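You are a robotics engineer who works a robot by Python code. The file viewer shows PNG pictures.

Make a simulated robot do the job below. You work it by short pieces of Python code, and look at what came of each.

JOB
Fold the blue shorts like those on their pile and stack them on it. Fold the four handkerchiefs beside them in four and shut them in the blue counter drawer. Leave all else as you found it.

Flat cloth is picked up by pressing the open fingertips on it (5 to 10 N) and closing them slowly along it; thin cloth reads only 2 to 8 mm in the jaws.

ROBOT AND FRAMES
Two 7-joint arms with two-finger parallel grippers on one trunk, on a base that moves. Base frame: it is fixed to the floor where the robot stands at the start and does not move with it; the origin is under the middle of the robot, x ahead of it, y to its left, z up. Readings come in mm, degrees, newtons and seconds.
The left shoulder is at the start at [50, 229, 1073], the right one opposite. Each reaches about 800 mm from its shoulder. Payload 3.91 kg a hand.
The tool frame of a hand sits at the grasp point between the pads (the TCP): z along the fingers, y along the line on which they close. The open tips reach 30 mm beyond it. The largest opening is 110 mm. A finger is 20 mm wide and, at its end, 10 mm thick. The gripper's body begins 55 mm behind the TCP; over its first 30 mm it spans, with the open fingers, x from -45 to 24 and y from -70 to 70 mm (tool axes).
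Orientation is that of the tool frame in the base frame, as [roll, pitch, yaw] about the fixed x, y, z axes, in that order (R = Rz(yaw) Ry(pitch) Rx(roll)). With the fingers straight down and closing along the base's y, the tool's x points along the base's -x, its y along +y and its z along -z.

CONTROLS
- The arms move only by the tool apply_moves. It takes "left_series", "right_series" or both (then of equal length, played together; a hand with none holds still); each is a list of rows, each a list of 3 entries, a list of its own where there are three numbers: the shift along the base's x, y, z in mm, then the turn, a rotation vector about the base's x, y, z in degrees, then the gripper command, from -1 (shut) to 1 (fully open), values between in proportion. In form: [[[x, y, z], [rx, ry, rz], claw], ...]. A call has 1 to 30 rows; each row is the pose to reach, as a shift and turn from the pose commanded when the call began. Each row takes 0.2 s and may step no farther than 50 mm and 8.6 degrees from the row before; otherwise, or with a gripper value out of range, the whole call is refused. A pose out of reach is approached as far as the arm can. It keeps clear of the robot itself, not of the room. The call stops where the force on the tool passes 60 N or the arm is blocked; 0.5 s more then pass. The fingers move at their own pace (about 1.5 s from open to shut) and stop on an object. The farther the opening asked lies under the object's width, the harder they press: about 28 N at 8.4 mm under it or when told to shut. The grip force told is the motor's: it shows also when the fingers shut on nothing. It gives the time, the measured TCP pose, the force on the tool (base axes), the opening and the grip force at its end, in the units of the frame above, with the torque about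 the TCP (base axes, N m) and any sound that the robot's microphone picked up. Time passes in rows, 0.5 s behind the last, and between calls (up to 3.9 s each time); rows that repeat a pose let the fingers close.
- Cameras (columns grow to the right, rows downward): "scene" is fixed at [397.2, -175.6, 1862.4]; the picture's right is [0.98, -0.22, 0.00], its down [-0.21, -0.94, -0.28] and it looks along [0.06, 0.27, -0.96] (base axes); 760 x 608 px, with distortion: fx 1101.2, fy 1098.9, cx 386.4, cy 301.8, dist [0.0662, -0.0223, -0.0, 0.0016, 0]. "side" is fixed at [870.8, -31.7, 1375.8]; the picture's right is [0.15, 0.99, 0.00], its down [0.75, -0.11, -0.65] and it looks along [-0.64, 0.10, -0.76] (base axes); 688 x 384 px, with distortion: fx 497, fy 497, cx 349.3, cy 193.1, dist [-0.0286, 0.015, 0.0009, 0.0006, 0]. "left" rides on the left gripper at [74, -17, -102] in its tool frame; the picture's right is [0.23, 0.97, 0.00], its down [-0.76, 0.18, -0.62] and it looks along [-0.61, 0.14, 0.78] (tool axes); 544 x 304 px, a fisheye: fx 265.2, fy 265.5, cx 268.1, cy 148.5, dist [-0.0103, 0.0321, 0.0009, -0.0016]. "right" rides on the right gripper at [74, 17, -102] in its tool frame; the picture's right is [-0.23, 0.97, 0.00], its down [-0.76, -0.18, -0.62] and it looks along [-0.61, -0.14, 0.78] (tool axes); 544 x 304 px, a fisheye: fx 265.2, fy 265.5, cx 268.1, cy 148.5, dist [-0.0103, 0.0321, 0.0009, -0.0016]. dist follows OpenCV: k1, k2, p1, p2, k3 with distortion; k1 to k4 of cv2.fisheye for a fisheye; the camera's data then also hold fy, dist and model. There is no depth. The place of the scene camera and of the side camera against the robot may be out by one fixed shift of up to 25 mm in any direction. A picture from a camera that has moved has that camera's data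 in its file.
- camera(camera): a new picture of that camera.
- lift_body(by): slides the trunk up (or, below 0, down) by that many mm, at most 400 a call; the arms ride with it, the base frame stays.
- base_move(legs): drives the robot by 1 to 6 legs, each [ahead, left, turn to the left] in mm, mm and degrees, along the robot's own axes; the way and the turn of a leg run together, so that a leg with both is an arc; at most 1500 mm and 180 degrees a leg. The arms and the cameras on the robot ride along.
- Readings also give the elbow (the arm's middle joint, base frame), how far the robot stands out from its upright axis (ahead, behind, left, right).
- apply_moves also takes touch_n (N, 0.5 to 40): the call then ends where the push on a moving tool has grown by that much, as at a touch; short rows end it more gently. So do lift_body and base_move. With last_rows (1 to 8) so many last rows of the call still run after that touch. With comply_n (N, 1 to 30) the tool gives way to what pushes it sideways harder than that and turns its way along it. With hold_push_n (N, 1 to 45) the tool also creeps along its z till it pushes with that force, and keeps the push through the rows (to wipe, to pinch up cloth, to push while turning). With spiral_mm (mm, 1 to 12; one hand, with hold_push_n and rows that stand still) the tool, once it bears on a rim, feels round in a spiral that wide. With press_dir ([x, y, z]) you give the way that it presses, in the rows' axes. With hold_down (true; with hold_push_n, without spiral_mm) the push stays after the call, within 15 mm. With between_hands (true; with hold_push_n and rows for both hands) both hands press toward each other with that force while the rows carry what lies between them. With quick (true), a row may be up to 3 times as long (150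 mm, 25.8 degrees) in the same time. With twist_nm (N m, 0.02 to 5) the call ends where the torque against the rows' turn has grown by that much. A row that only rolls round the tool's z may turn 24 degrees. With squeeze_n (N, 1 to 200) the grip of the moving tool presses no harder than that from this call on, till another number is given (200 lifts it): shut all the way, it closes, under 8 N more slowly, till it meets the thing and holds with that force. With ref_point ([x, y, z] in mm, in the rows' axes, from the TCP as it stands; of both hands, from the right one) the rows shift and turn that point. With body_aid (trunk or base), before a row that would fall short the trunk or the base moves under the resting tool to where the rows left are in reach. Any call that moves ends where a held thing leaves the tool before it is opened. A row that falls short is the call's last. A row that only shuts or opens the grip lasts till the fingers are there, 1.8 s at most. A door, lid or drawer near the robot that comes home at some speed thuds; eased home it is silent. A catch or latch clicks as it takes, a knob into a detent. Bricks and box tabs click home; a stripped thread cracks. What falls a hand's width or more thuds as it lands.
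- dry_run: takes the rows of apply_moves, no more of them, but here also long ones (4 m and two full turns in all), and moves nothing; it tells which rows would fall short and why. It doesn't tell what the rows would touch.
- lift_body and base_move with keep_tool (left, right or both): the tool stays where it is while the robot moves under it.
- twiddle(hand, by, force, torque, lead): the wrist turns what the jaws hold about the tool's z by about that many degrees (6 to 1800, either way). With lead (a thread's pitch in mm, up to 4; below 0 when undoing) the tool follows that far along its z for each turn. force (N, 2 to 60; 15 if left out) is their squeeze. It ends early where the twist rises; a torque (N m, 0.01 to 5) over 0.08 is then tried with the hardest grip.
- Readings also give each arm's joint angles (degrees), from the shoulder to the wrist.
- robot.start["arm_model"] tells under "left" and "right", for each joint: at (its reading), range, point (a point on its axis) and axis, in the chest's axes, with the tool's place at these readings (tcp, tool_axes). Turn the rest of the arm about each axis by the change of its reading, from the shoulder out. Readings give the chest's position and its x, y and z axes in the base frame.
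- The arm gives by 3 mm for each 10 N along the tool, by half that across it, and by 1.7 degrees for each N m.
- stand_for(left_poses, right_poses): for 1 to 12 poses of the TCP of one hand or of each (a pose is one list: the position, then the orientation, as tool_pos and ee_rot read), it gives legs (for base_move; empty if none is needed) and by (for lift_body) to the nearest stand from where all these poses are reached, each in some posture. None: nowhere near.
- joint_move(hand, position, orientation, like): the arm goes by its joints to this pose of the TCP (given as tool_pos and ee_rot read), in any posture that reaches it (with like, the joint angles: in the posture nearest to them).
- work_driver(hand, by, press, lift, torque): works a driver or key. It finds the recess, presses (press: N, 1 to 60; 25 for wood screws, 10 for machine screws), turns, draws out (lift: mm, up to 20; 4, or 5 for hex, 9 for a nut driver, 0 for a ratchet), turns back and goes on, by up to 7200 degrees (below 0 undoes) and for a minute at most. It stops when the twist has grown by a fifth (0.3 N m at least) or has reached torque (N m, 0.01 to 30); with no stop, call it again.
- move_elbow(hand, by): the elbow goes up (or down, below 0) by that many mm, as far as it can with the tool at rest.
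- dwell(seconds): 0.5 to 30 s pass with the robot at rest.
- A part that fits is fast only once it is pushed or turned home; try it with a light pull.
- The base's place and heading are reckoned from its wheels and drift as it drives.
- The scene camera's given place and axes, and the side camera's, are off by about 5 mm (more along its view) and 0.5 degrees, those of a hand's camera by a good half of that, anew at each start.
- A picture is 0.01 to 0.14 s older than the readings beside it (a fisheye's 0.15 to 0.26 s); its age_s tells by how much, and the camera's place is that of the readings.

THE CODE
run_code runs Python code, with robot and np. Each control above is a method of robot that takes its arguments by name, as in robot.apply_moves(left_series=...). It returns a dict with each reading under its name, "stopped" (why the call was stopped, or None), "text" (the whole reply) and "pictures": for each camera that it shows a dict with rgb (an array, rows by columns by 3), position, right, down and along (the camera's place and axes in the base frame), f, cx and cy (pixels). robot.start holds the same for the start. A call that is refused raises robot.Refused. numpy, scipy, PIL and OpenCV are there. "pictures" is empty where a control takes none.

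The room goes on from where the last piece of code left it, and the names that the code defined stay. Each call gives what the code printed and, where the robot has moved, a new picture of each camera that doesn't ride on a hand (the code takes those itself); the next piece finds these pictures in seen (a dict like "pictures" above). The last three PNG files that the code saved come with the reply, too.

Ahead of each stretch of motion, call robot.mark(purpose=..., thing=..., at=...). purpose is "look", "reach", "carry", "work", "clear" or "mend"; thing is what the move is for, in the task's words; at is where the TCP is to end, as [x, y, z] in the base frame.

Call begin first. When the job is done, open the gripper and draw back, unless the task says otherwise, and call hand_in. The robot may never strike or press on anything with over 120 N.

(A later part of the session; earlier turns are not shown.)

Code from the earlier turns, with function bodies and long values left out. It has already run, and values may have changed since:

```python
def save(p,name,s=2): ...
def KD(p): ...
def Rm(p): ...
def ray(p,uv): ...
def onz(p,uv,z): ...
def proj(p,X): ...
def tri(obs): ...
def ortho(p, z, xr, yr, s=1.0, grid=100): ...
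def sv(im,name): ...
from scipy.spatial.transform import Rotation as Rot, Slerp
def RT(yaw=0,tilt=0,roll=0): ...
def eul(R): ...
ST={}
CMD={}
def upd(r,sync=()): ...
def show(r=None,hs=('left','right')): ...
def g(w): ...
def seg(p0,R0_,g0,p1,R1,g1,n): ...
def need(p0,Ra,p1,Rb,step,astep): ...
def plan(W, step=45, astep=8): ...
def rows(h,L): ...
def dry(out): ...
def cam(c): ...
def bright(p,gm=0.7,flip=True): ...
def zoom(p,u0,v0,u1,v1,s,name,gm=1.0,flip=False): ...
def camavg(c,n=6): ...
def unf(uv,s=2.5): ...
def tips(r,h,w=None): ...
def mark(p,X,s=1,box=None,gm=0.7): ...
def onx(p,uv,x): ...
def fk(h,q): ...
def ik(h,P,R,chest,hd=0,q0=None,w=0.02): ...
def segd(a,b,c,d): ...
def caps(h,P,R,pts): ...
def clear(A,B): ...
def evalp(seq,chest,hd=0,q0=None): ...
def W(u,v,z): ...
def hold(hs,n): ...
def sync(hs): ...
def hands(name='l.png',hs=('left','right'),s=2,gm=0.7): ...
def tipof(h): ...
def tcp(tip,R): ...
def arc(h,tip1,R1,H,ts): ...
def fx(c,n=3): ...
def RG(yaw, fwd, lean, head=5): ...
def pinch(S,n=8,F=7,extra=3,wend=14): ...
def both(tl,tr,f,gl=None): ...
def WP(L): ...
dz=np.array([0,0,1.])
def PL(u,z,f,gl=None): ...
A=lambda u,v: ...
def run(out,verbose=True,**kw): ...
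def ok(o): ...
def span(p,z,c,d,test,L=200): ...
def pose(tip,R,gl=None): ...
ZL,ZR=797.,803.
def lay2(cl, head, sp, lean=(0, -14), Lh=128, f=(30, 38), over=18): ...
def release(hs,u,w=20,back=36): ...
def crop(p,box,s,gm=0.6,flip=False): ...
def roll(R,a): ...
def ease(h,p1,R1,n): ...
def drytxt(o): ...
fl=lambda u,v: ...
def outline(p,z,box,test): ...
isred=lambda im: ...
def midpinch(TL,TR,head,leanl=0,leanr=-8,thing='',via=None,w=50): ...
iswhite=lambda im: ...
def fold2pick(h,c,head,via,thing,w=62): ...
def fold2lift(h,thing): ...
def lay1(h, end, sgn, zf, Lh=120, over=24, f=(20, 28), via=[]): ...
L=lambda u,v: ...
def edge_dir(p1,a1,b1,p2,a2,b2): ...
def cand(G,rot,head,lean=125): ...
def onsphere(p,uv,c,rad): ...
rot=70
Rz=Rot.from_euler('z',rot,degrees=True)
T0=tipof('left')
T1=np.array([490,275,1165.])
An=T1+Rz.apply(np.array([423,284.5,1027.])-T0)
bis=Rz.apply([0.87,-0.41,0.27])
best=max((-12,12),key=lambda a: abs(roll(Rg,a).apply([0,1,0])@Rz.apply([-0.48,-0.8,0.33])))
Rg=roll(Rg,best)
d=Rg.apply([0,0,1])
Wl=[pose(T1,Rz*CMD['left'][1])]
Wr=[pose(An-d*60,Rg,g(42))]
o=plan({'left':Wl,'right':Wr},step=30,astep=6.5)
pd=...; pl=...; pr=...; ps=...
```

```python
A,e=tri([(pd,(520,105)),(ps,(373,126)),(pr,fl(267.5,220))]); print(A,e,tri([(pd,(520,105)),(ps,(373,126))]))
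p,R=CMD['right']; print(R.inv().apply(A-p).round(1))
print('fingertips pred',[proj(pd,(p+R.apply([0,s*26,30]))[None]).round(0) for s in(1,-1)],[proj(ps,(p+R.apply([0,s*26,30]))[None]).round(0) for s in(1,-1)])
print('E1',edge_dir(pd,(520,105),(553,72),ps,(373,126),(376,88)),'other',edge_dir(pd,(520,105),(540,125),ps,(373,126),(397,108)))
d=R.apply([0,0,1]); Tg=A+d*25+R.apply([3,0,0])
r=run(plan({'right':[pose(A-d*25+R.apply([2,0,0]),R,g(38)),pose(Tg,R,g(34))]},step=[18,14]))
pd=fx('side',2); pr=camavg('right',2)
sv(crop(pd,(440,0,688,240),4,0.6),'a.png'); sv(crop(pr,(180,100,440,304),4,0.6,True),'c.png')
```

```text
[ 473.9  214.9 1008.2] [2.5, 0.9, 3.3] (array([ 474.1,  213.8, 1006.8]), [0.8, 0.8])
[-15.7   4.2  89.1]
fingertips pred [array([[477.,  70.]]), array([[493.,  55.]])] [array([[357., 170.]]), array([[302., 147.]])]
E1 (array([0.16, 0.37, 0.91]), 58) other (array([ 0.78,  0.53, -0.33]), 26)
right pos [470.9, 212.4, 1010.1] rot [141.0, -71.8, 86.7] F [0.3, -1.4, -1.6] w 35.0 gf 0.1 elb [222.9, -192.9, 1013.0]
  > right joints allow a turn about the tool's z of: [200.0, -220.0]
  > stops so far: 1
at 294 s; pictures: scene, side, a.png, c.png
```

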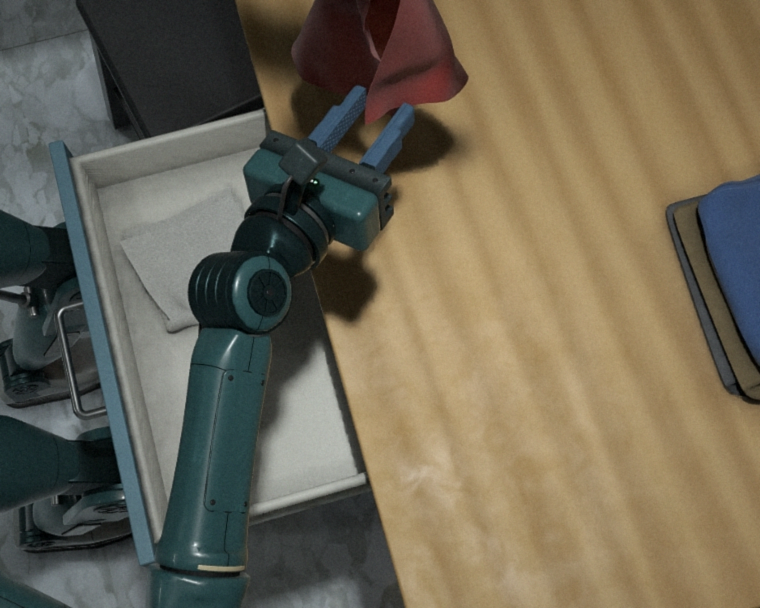

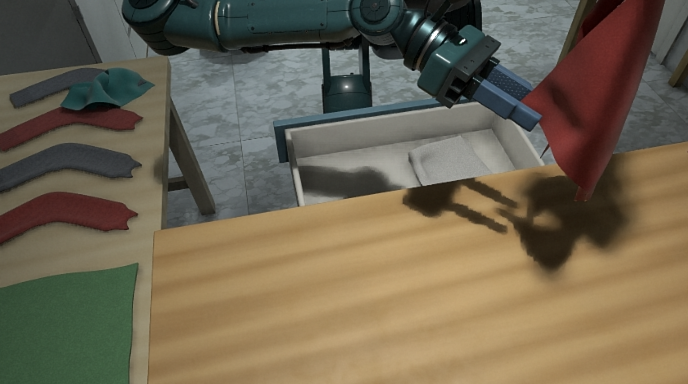

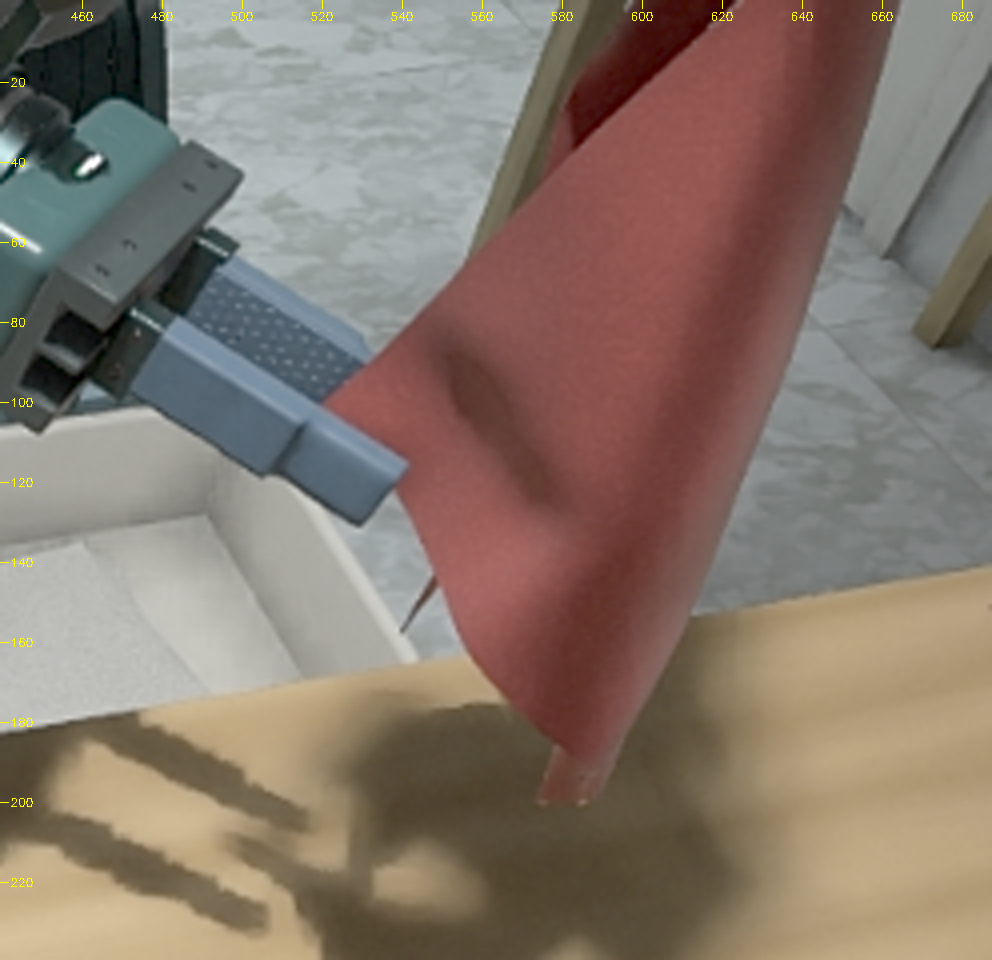

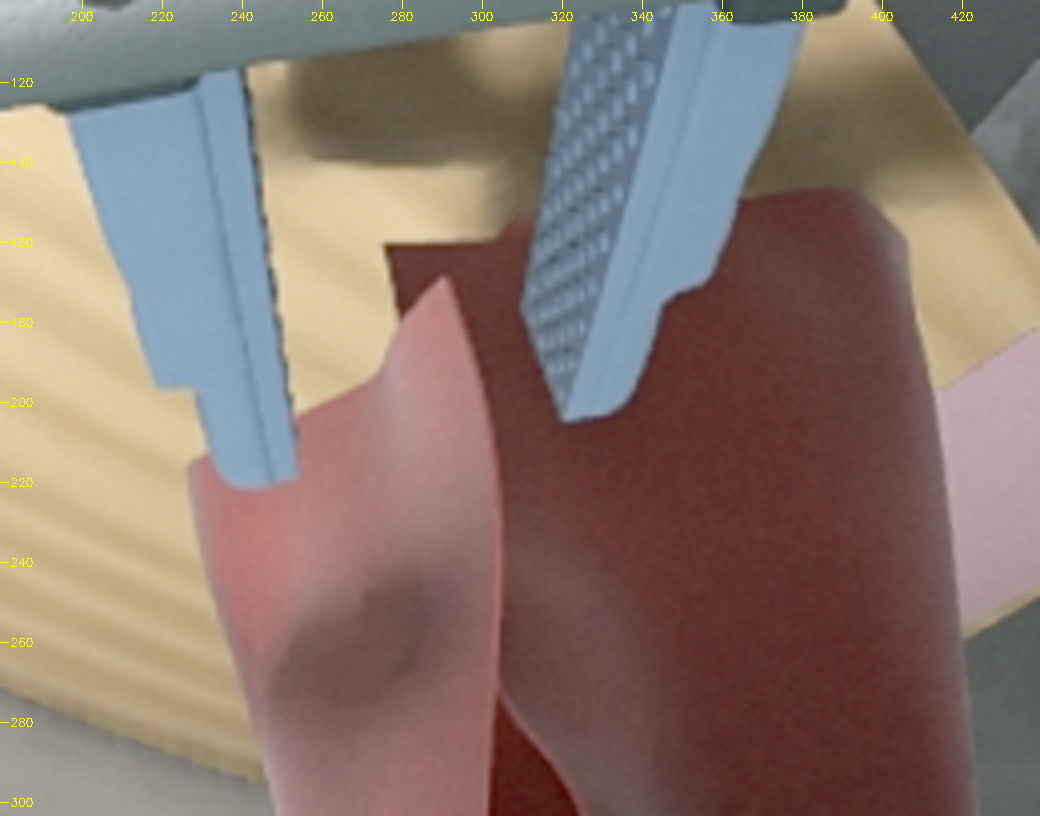

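```python
p,R=CMD['right']; p1=p+R.apply([0,-2,3])
r=run({'right':[(p+(p1-p)*0.5,R,g(24)),(p1,R,g(14)),(p1,R,-1),(p1,R,-1),(p1,R,-1)]})
CT={'left':np.array([16,0,14.]),'right':np.array([-3,0,7.])}
LN={'left':-22,'right':-16}
def cpose(h,c,R,gl=None): return (np.array(c,float)-R.apply(CT[h]),R,gl)
for h in LN: print(h,RG(-90,0,LN[h],0).apply(CT[h]-[0,0,30]).round(1))
a=np.radians(4);U4=np.array([np.cos(a),np.sin(a),0]);V4=np.array([-U4[1],U4[0],0])
c0=np.array([425,235,1105.])
Wl=[pose((490,297,1152),RG(-90,6,0,145)),pose((475,322,1132),RG(-90,14,-8,75)),cpose('left',c0+V4*127,RG(-90,32,-22,4))]
Wr=[pose((484,205,1015),RG(-90,4,-66,-36)),pose((468,165,1048),RG(-90,14,-46,-18)),cpose('right',c0-V4*127,RG(-90,32,-16,4))]
o=plan({'left':Wl,'right':Wr},step=30,astep=8)
evalp([{'left':w[:2],'right':v[:2]} for w,v in zip(Wl,Wr)],np.array(ST['chest position']),0,{h:np.array(ST[h+'_joint angles']) for h in('left','right')})
print(len(o['left']),drytxt(o))
```

```text
right pos [471.3, 215.2, 1009.2] rot [141.0, -71.8, 86.7] F [0.3, -1.2, -1.7] w 1.7 gf 28.4 elb [223.9, -190.1, 1011.1]
  > right joints allow a turn about the tool's z of: [200.0, -220.0]
  > stops so far: 1
left [-0.   8.8 20.8]
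right [ 0.  -9.2 21.3]
l e=   0 q=[ 125    2 -115   44  130 -107   93] elb=[ 267  449 1303] r e=   0 q=[  70   47  -72  116 -122   36   19] elb=[ 222 -217 1061]  clear 125
l e=   0 q=[ 124    5 -112   54  119 -110   29] elb=[ 270  462 1298] r e=   0 q=[ 81  47 -67 110 -93  60 -16] elb=[ 231 -217 1106]  clear 69
l e=   0 q=[ 131   20 -111  108   93  -94   -1] elb=[ 237  544 1322] r e=   0 q=[ 96  46 -71 116 -98  81 -28] elb=[ 234 -213 1163]  clear 49
27 left hand would fall short: row 24, 25, 26, 27 (row 24: joint 3, 7 at its end (1 is at the shoulder); short by 6.0 mm and 161.0 degrees; another posture of the arm reaches the last pose; with body_aid the robot looks for a place from which the rows are in reach)
at 296 s; pictures: scene, side
```

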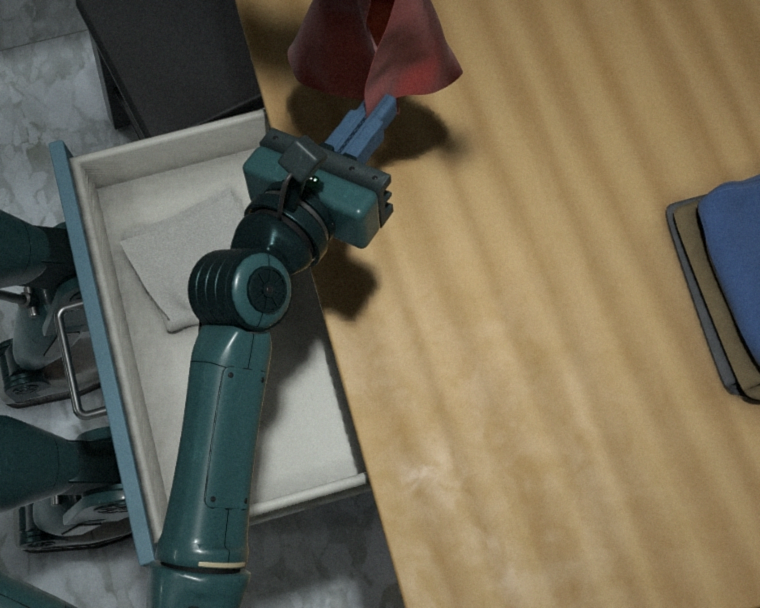

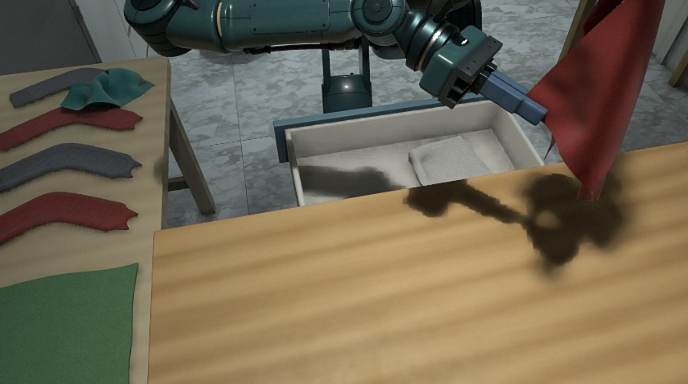

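```python
LN={'left':-19,'right':-16}
Wl[2]=cpose('left',c0+V4*127,RG(-90,32,LN['left'],4))
o1=plan({'left':Wl[:2],'right':Wr[:2]},step=30,astep=8.2)
robot.mark(purpose='mend',thing='red handkerchief',at=list(Wl[2][0]))
if ok(o1):
    r=run(o1,verbose=False)
    o2=plan({'left':Wl[2:],'right':Wr[2:]},step=30,astep=8)
    if not r.get('bad') and ok(o2):
        r=run(o2); robot.dwell(seconds=0.8)
        pd=fx('side',2); ps=fx('scene',2)
        sv(crop(pd,(340,0,688,240),3,0.6),'a.png'); H=hands('c.png',s=1.5)
```

```text
left pos [413.5, 341.4, 1110.7] rot [146.6, -15.9, 104.2] F [-0.7, -0.2, -0.3] w 1.7 gf 27.6 elb [232.9, 554.1, 1323.0]
right pos [429.5, 108.8, 1110.0] rot [147.0, -13.5, 102.3] F [0.1, -1.1, -1.4] w 1.7 gf 27.5 elb [222.0, -219.0, 1195.2]
  > left joints allow a turn about the tool's z of: [170.0, -170.0]
  > right joints allow a turn about the tool's z of: [200.0, -140.0]
  > stops so far: 1
at 305 s; pictures: scene, side, a.png, c.png
```

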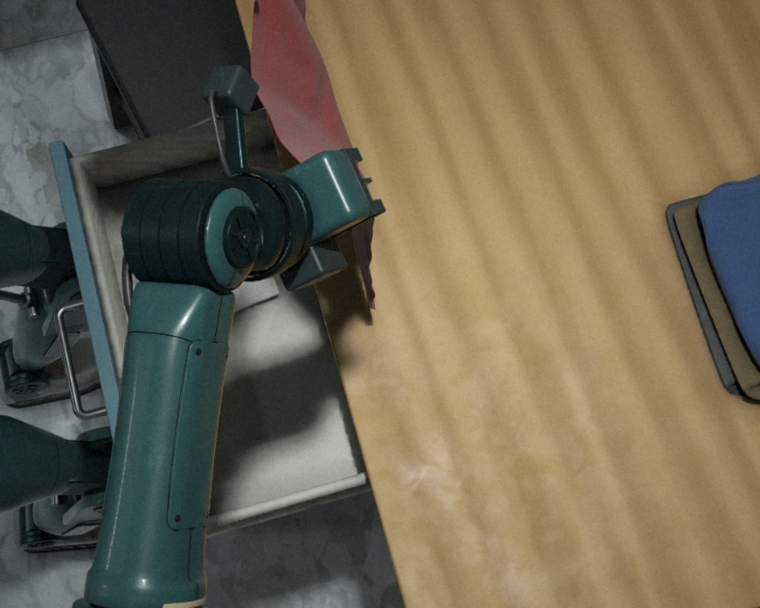

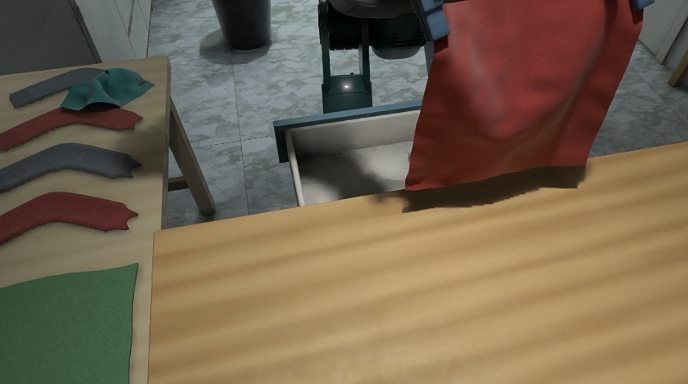

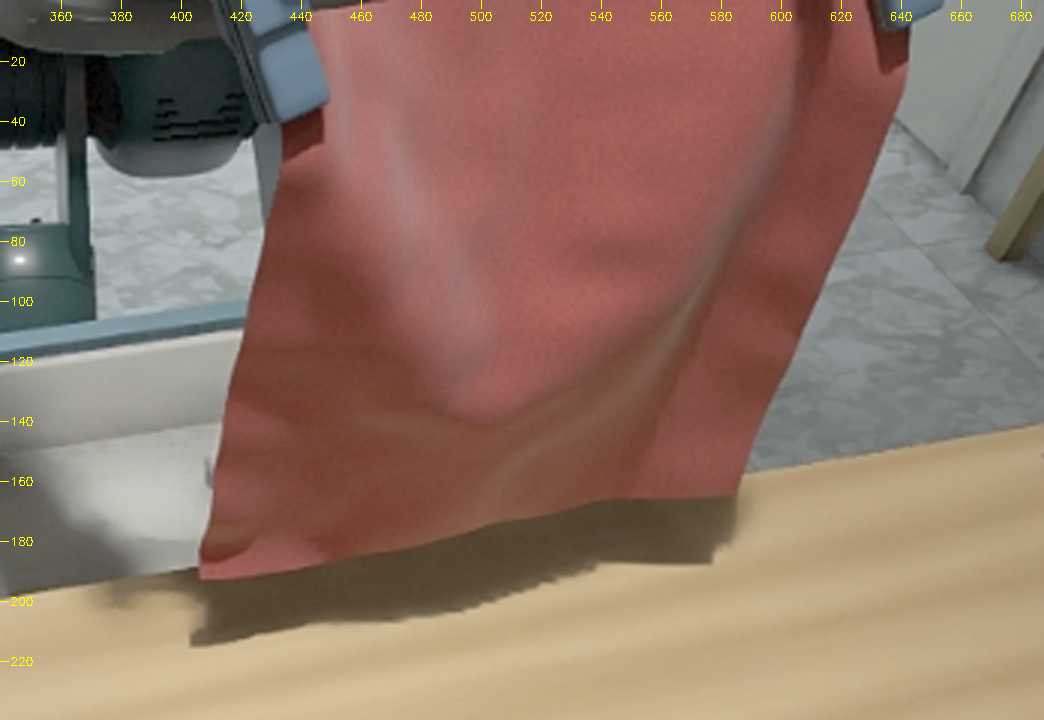

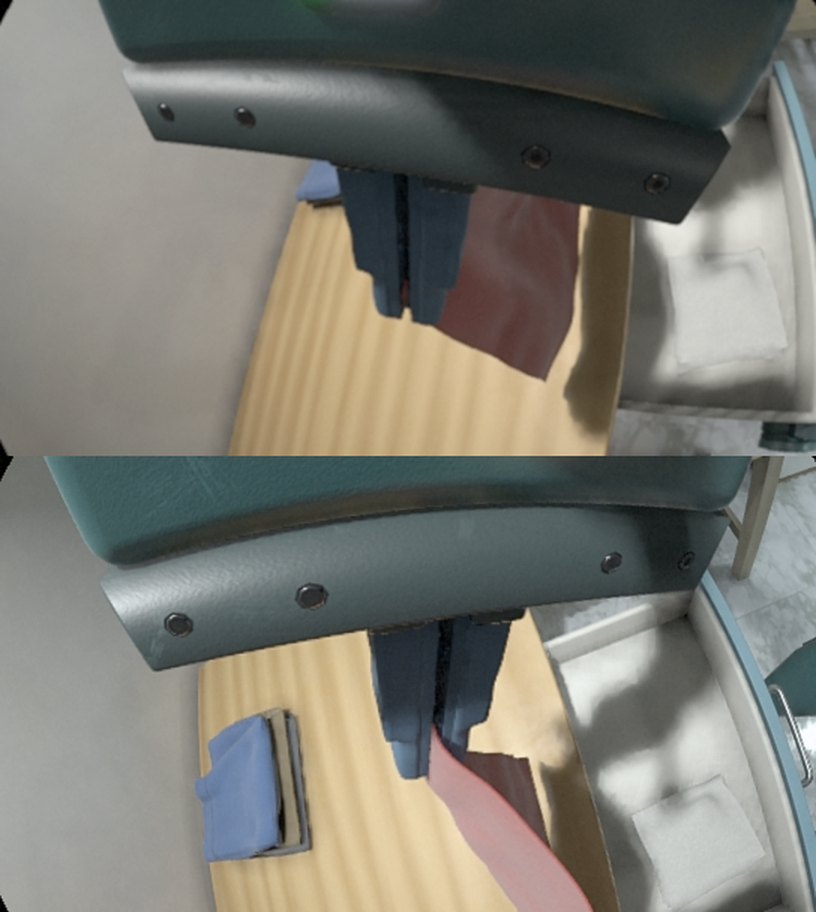

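```python
print(tri([(pd,(406,193)),(ps,(372,308))]), tri([(pd,(586,165)),(H['left'],fl(545/1.5,379/1.5))]))
def both(c,f,half=129.5): return cpose('left',np.array(c)+V4*half,RG(-90,f,LN['left'],4)),cpose('right',np.array(c)-V4*half,RG(-90,f,LN['right'],4))
e0=np.array([452,237,800.])
prof=[(-32,282,32),(-18,252,32),(10,226,32),(60,182,32),(110,132,33)]
W=[both(e0+U4*d+dz*z,f) for d,z,f in prof]
o=plan({'left':[w[0] for w in W],'right':[w[1] for w in W]},step=[14,12,13,17,17]); print(len(o['left']))
if ok(o):
    robot.mark(purpose='work',thing='red handkerchief',at=list(W[-1][0][0]))
    r=run(o)
    pd=fx('side',2); ps=fx('scene',2)
    sv(crop(pd,(340,40,688,300),3,0.6),'a.png'); H=hands('c.png',s=1.5); sv(ortho(ps,802,(380,680),(40,420),2.4,50),'b.png')
```

```text
(array([447. , 105. , 843.9]), [0.9, 0.9]) (array([442.2, 368.4, 852.3]), [1.8, 1.8])
17
left pos [550.8, 354.2, 937.7] rot [145.8, -15.8, 104.5] F [-0.4, -0.1, 0.3] w 1.7 gf 28.0 elb [303.0, 511.0, 1214.0]
right pos [566.6, 116.4, 936.8] rot [146.1, -13.2, 102.9] F [-0.2, -1.0, -1.2] w 1.7 gf 27.8 elb [272.1, -166.0, 1113.0]
  > left joints allow a turn about the tool's z of: [160.0, -250.0]
  > right joints allow a turn about the tool's z of: [250.0, -130.0]
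  > stops so far: 1
at 309 s; pictures: scene, side, a.png, c.png, b.png
```

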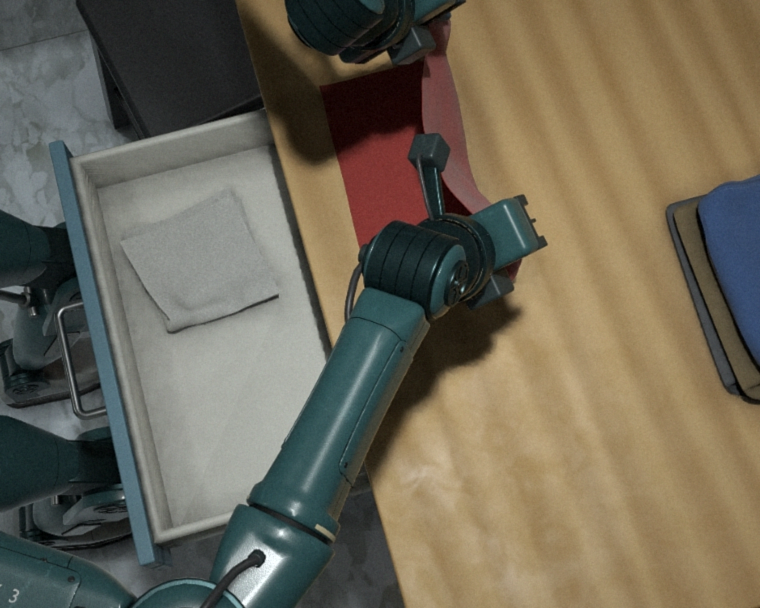

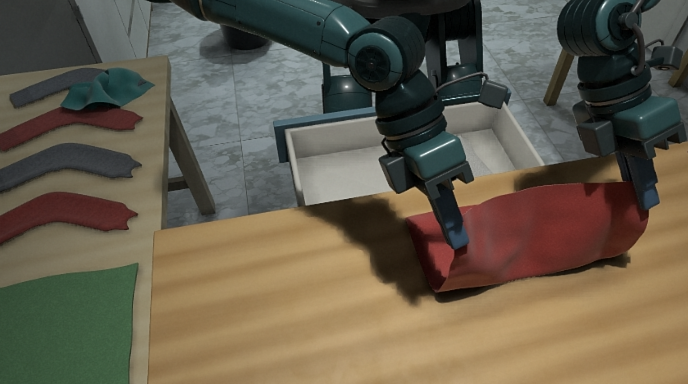

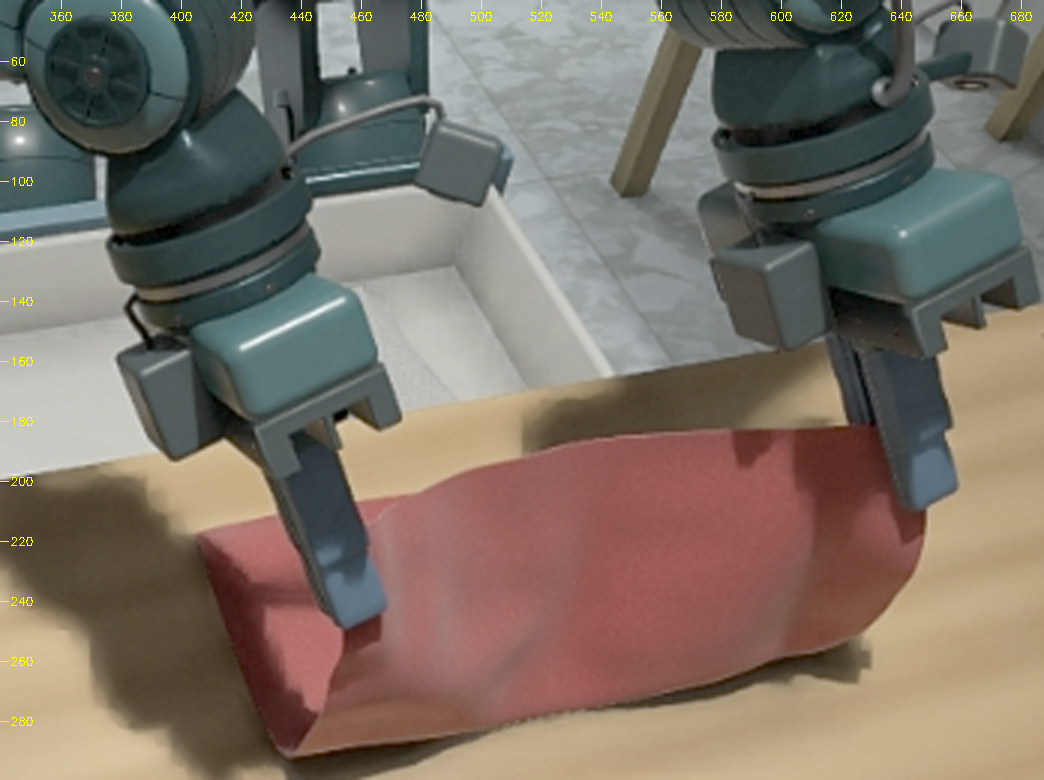

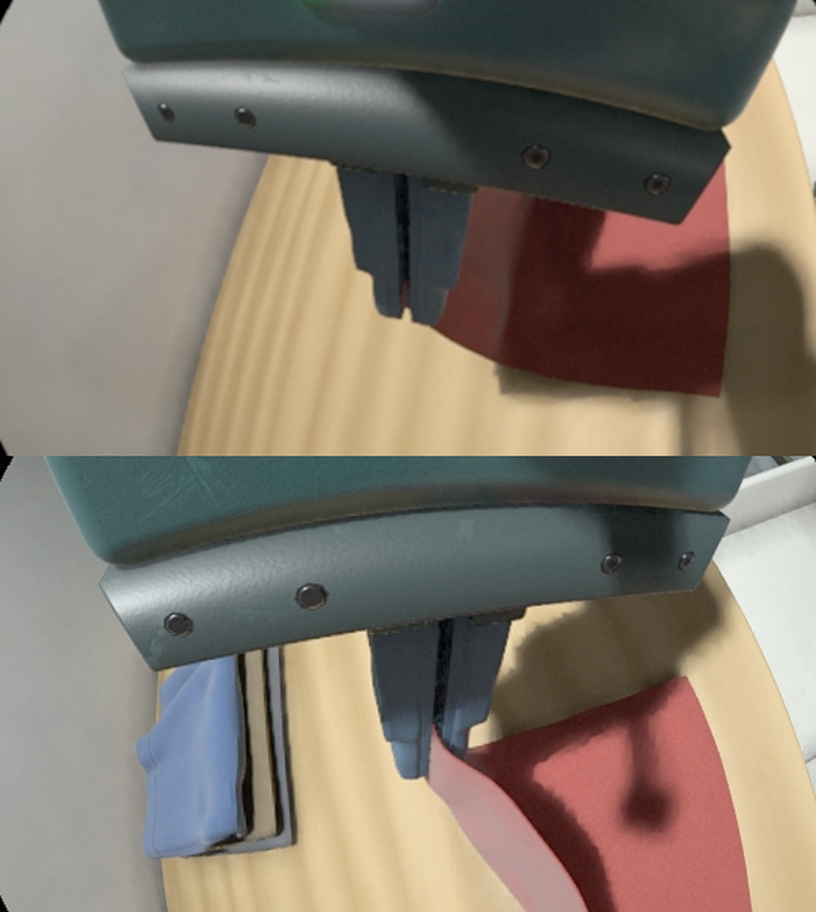

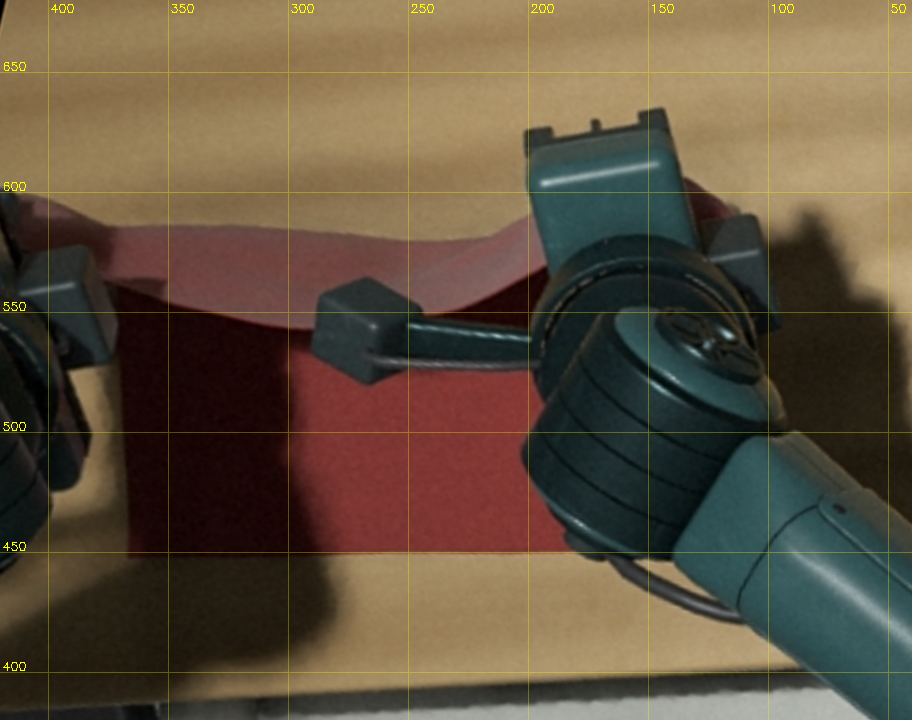

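```python
print('NL scene',onz(ps,(320,86),802),'left cam',onz(H['left'],fl(720/1.5,396/1.5),ZL))
print('NR side',onz(pd,(405,218.5),802),'right cam',onz(H['right'],fl(686/1.5,(677-456)/1.5),ZR))
for h in('left','right'):
    p,R=CMD[h]; print(h,[proj(pd,(p+R.apply([sx*9,sy*9,30]))[None]).round(0)[0] for sx in(1,-1) for sy in(1,-1)])
sv(np.hstack([crop(pd,(430,200,490,270),7,0.5),crop(pd,(615,160,675,230),7,0.5)]),'a.png')
sv(np.hstack([crop(H['left'],(230,150,320,240),6,0.45,True),crop(H['right'],(240,150,330,240),6,0.6,True)]),'c.png')
```

```text
NL scene [[448.7 366.3 802. ]] left cam [[443.7 376.7 797. ]]
NR side [[459.1 103.7 802. ]] right cam [[450.7 107.7 803. ]]
left [array([664., 202.]), array([652., 198.]), array([651., 210.]), array([639., 205.])]
right [array([469., 241.]), array([462., 235.]), array([454., 248.]), array([448., 242.])]
at 309 s; pictures: a.png, c.png
```

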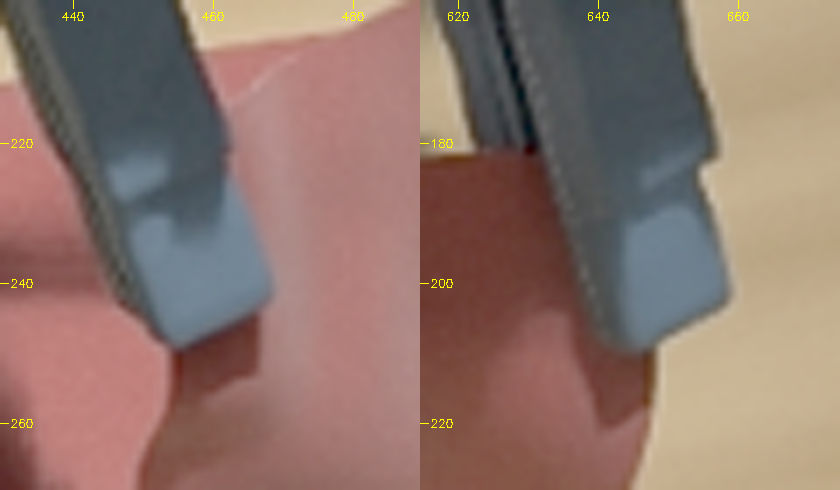

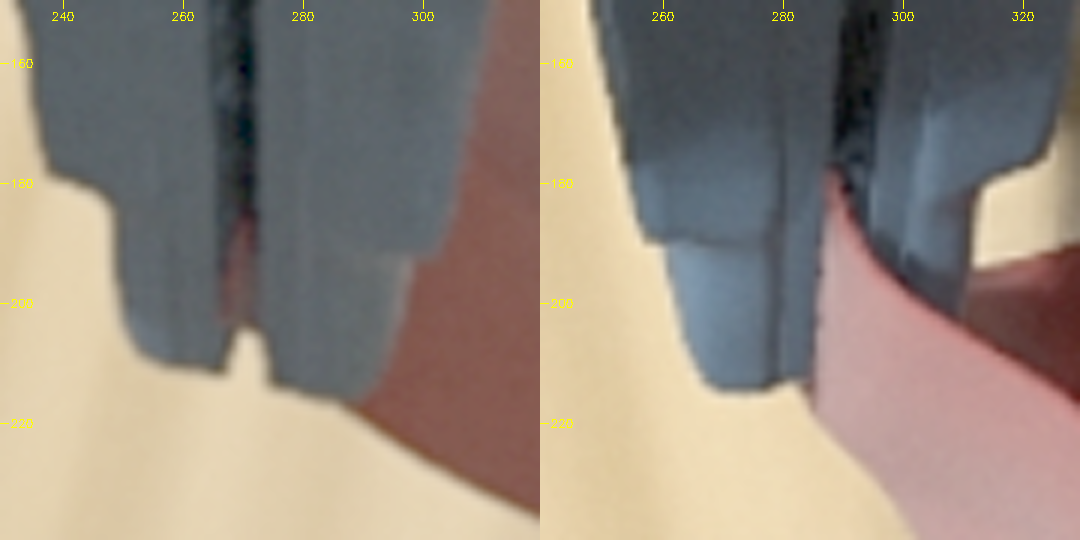

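```python
tg={'left':np.array([446,372.,ZL]),'right':np.array([455,105.,ZR])}; a=np.radians(2);U2=np.array([np.cos(a),np.sin(a),0]);V2=np.array([-U2[1],U2[0],0])
W={}
for h in tg:
    dl=RG(-90,0,LN[h],0).apply(CT[h]-[0,0,30]); T=tg[h]+U2*dl[2]-V2*dl[1]; W[h]=[]
    for i,(d,z,f) in enumerate([(85,100,34),(45,68,36),(14,36,38),(0,13,40)]):
        W[h].append(pose(T+U2*d+dz*z-V2*(1 if h=='left' else -1)*(2 if i==0 else 0),RG(-90,f,LN[h],2)))
o=plan(W,step=[14,15,13,10]); print(len(o['left']))
if ok(o):
    robot.mark(purpose='work',thing='red handkerchief',at=list(W['left'][-1][0]))
    r=run(o)
    pd=fx('side',2); ps=fx('scene',2)
    sv(crop(pd,(340,100,688,320),3,0.6),'a.png'); H=hands('c.png',s=2); sv(ortho(ps,803,(380,680),(40,420),2.4,50),'b.png')
```

```text
13
left pos [450.0, 352.8, 831.6] rot [138.8, -14.3, 104.5] F [-0.3, -0.3, 0.5] w 1.7 gf 28.2 elb [310.2, 527.9, 1148.0]
right pos [457.3, 105.5, 836.3] rot [138.9, -12.3, 102.4] F [-0.6, -0.8, -1.3] w 1.7 gf 27.6 elb [220.7, -215.0, 1055.0]
  > left joints allow a turn about the tool's z of: [200.0, -230.0]
  > right joints allow a turn about the tool's z of: [250.0, -210.0]
  > stops so far: 1
at 312 s; pictures: scene, side, a.png, c.png, b.png
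```

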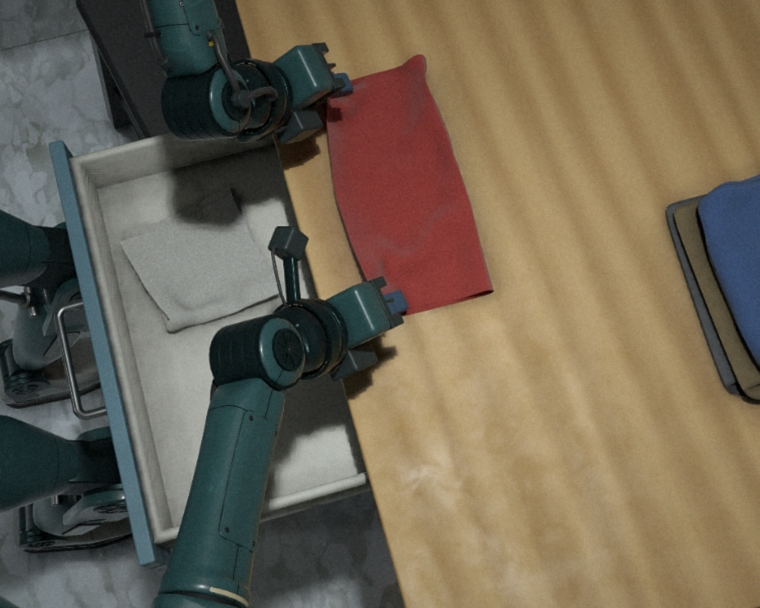

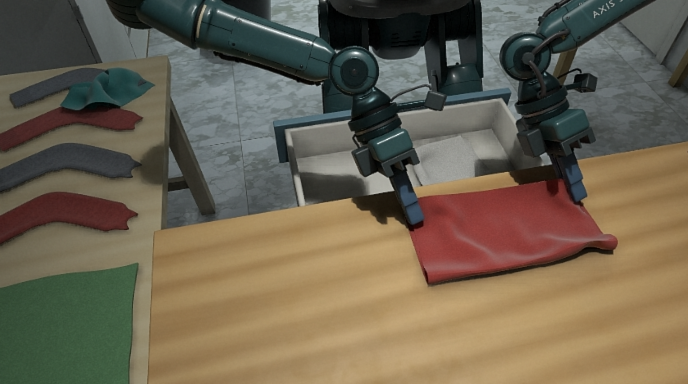

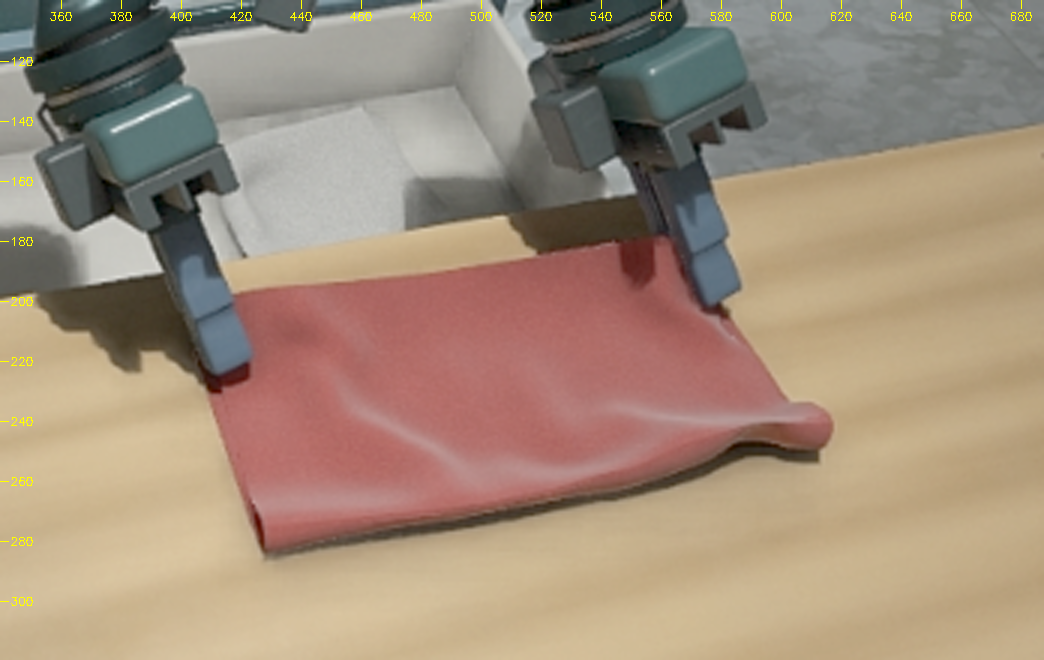

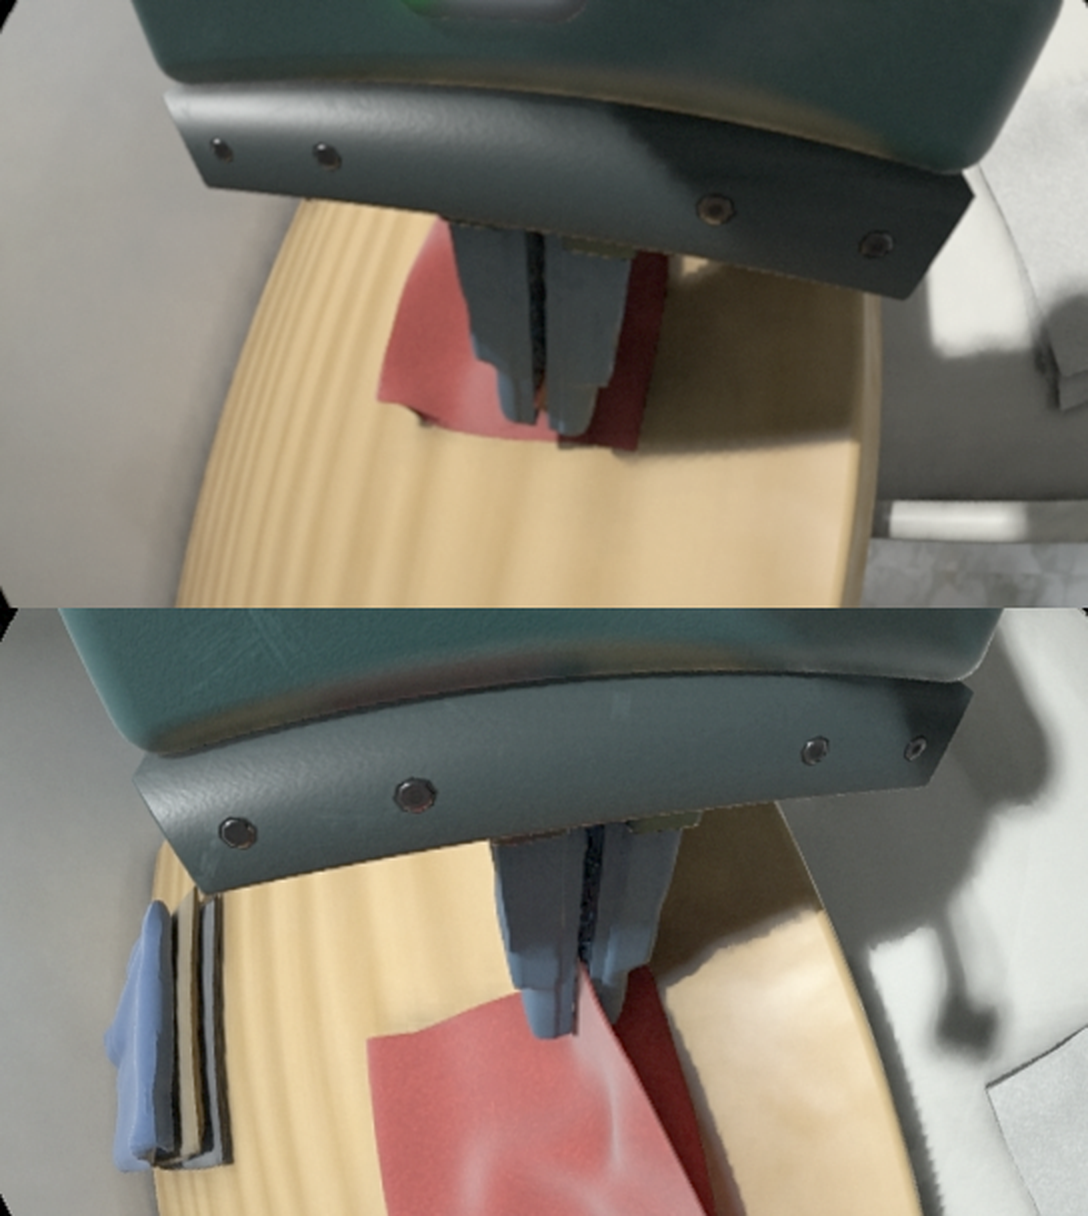

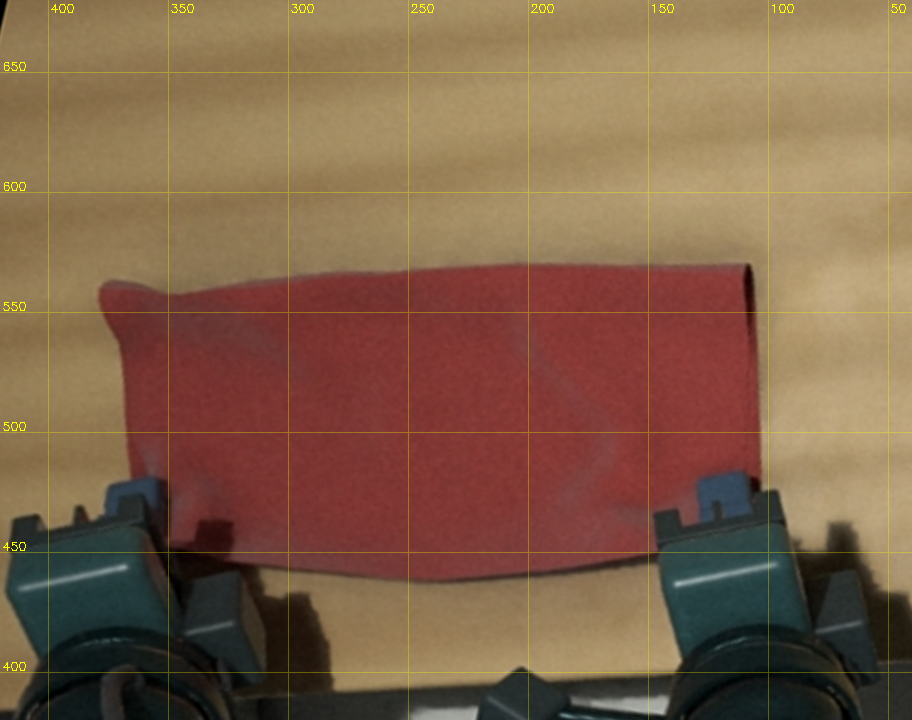

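```python
robot.mark(purpose='clear',thing='red handkerchief',at=list(CMD['right'][0]+[-36,0,15]))
o=release(('left','right'),U2)
for h in o: o[h]=[(p+U2*3,R,gl) for p,R,gl in o[h]]
r=run(o,verbose=False)
Wl=[pose((425,385,870),RG(-90,30,-10,2),g(40)),pose((500,560,890),RG(-90,5,0,4),g(90))]
Wr=[pose((440,115,875),RG(-90,30,-14,10),g(40)),pose((505,215,900),RG(-90,5,-5,70),g(60))]
o=plan({'left':Wl,'right':Wr},step=[25,30])
if ok(o):
    robot.mark(purpose='reach',thing='red handkerchief',at=[516,236,835])
    r=run(o)
    pd=fx('side',2); ps=fx('scene',2)
    sv(crop(pd,(340,100,688,320),3,0.6),'a.png'); H=hands('c.png',s=2); sv(ortho(ps,803,(380,680),(40,420),2.4,50),'b.png')
```

```text
left pos [498.2, 560.4, 919.2] rot [175.0, 0.3, 94.1] F [-0.1, -0.1, -0.1] w 90.2 gf 0.1 elb [216.0, 681.0, 1181.1]
right pos [506.1, 210.8, 928.3] rot [174.8, -5.2, 160.5] F [0.0, -0.5, 0.0] w 59.9 gf 0.1 elb [317.0, -35.1, 1137.0]
  > left joints allow a turn about the tool's z of: [110.0, -230.0]
  > right joints allow a turn about the tool's z of: [300.0, -60.0]
  > stops so far: 1
at 316 s; pictures: scene, side, a.png, c.png, b.png
```

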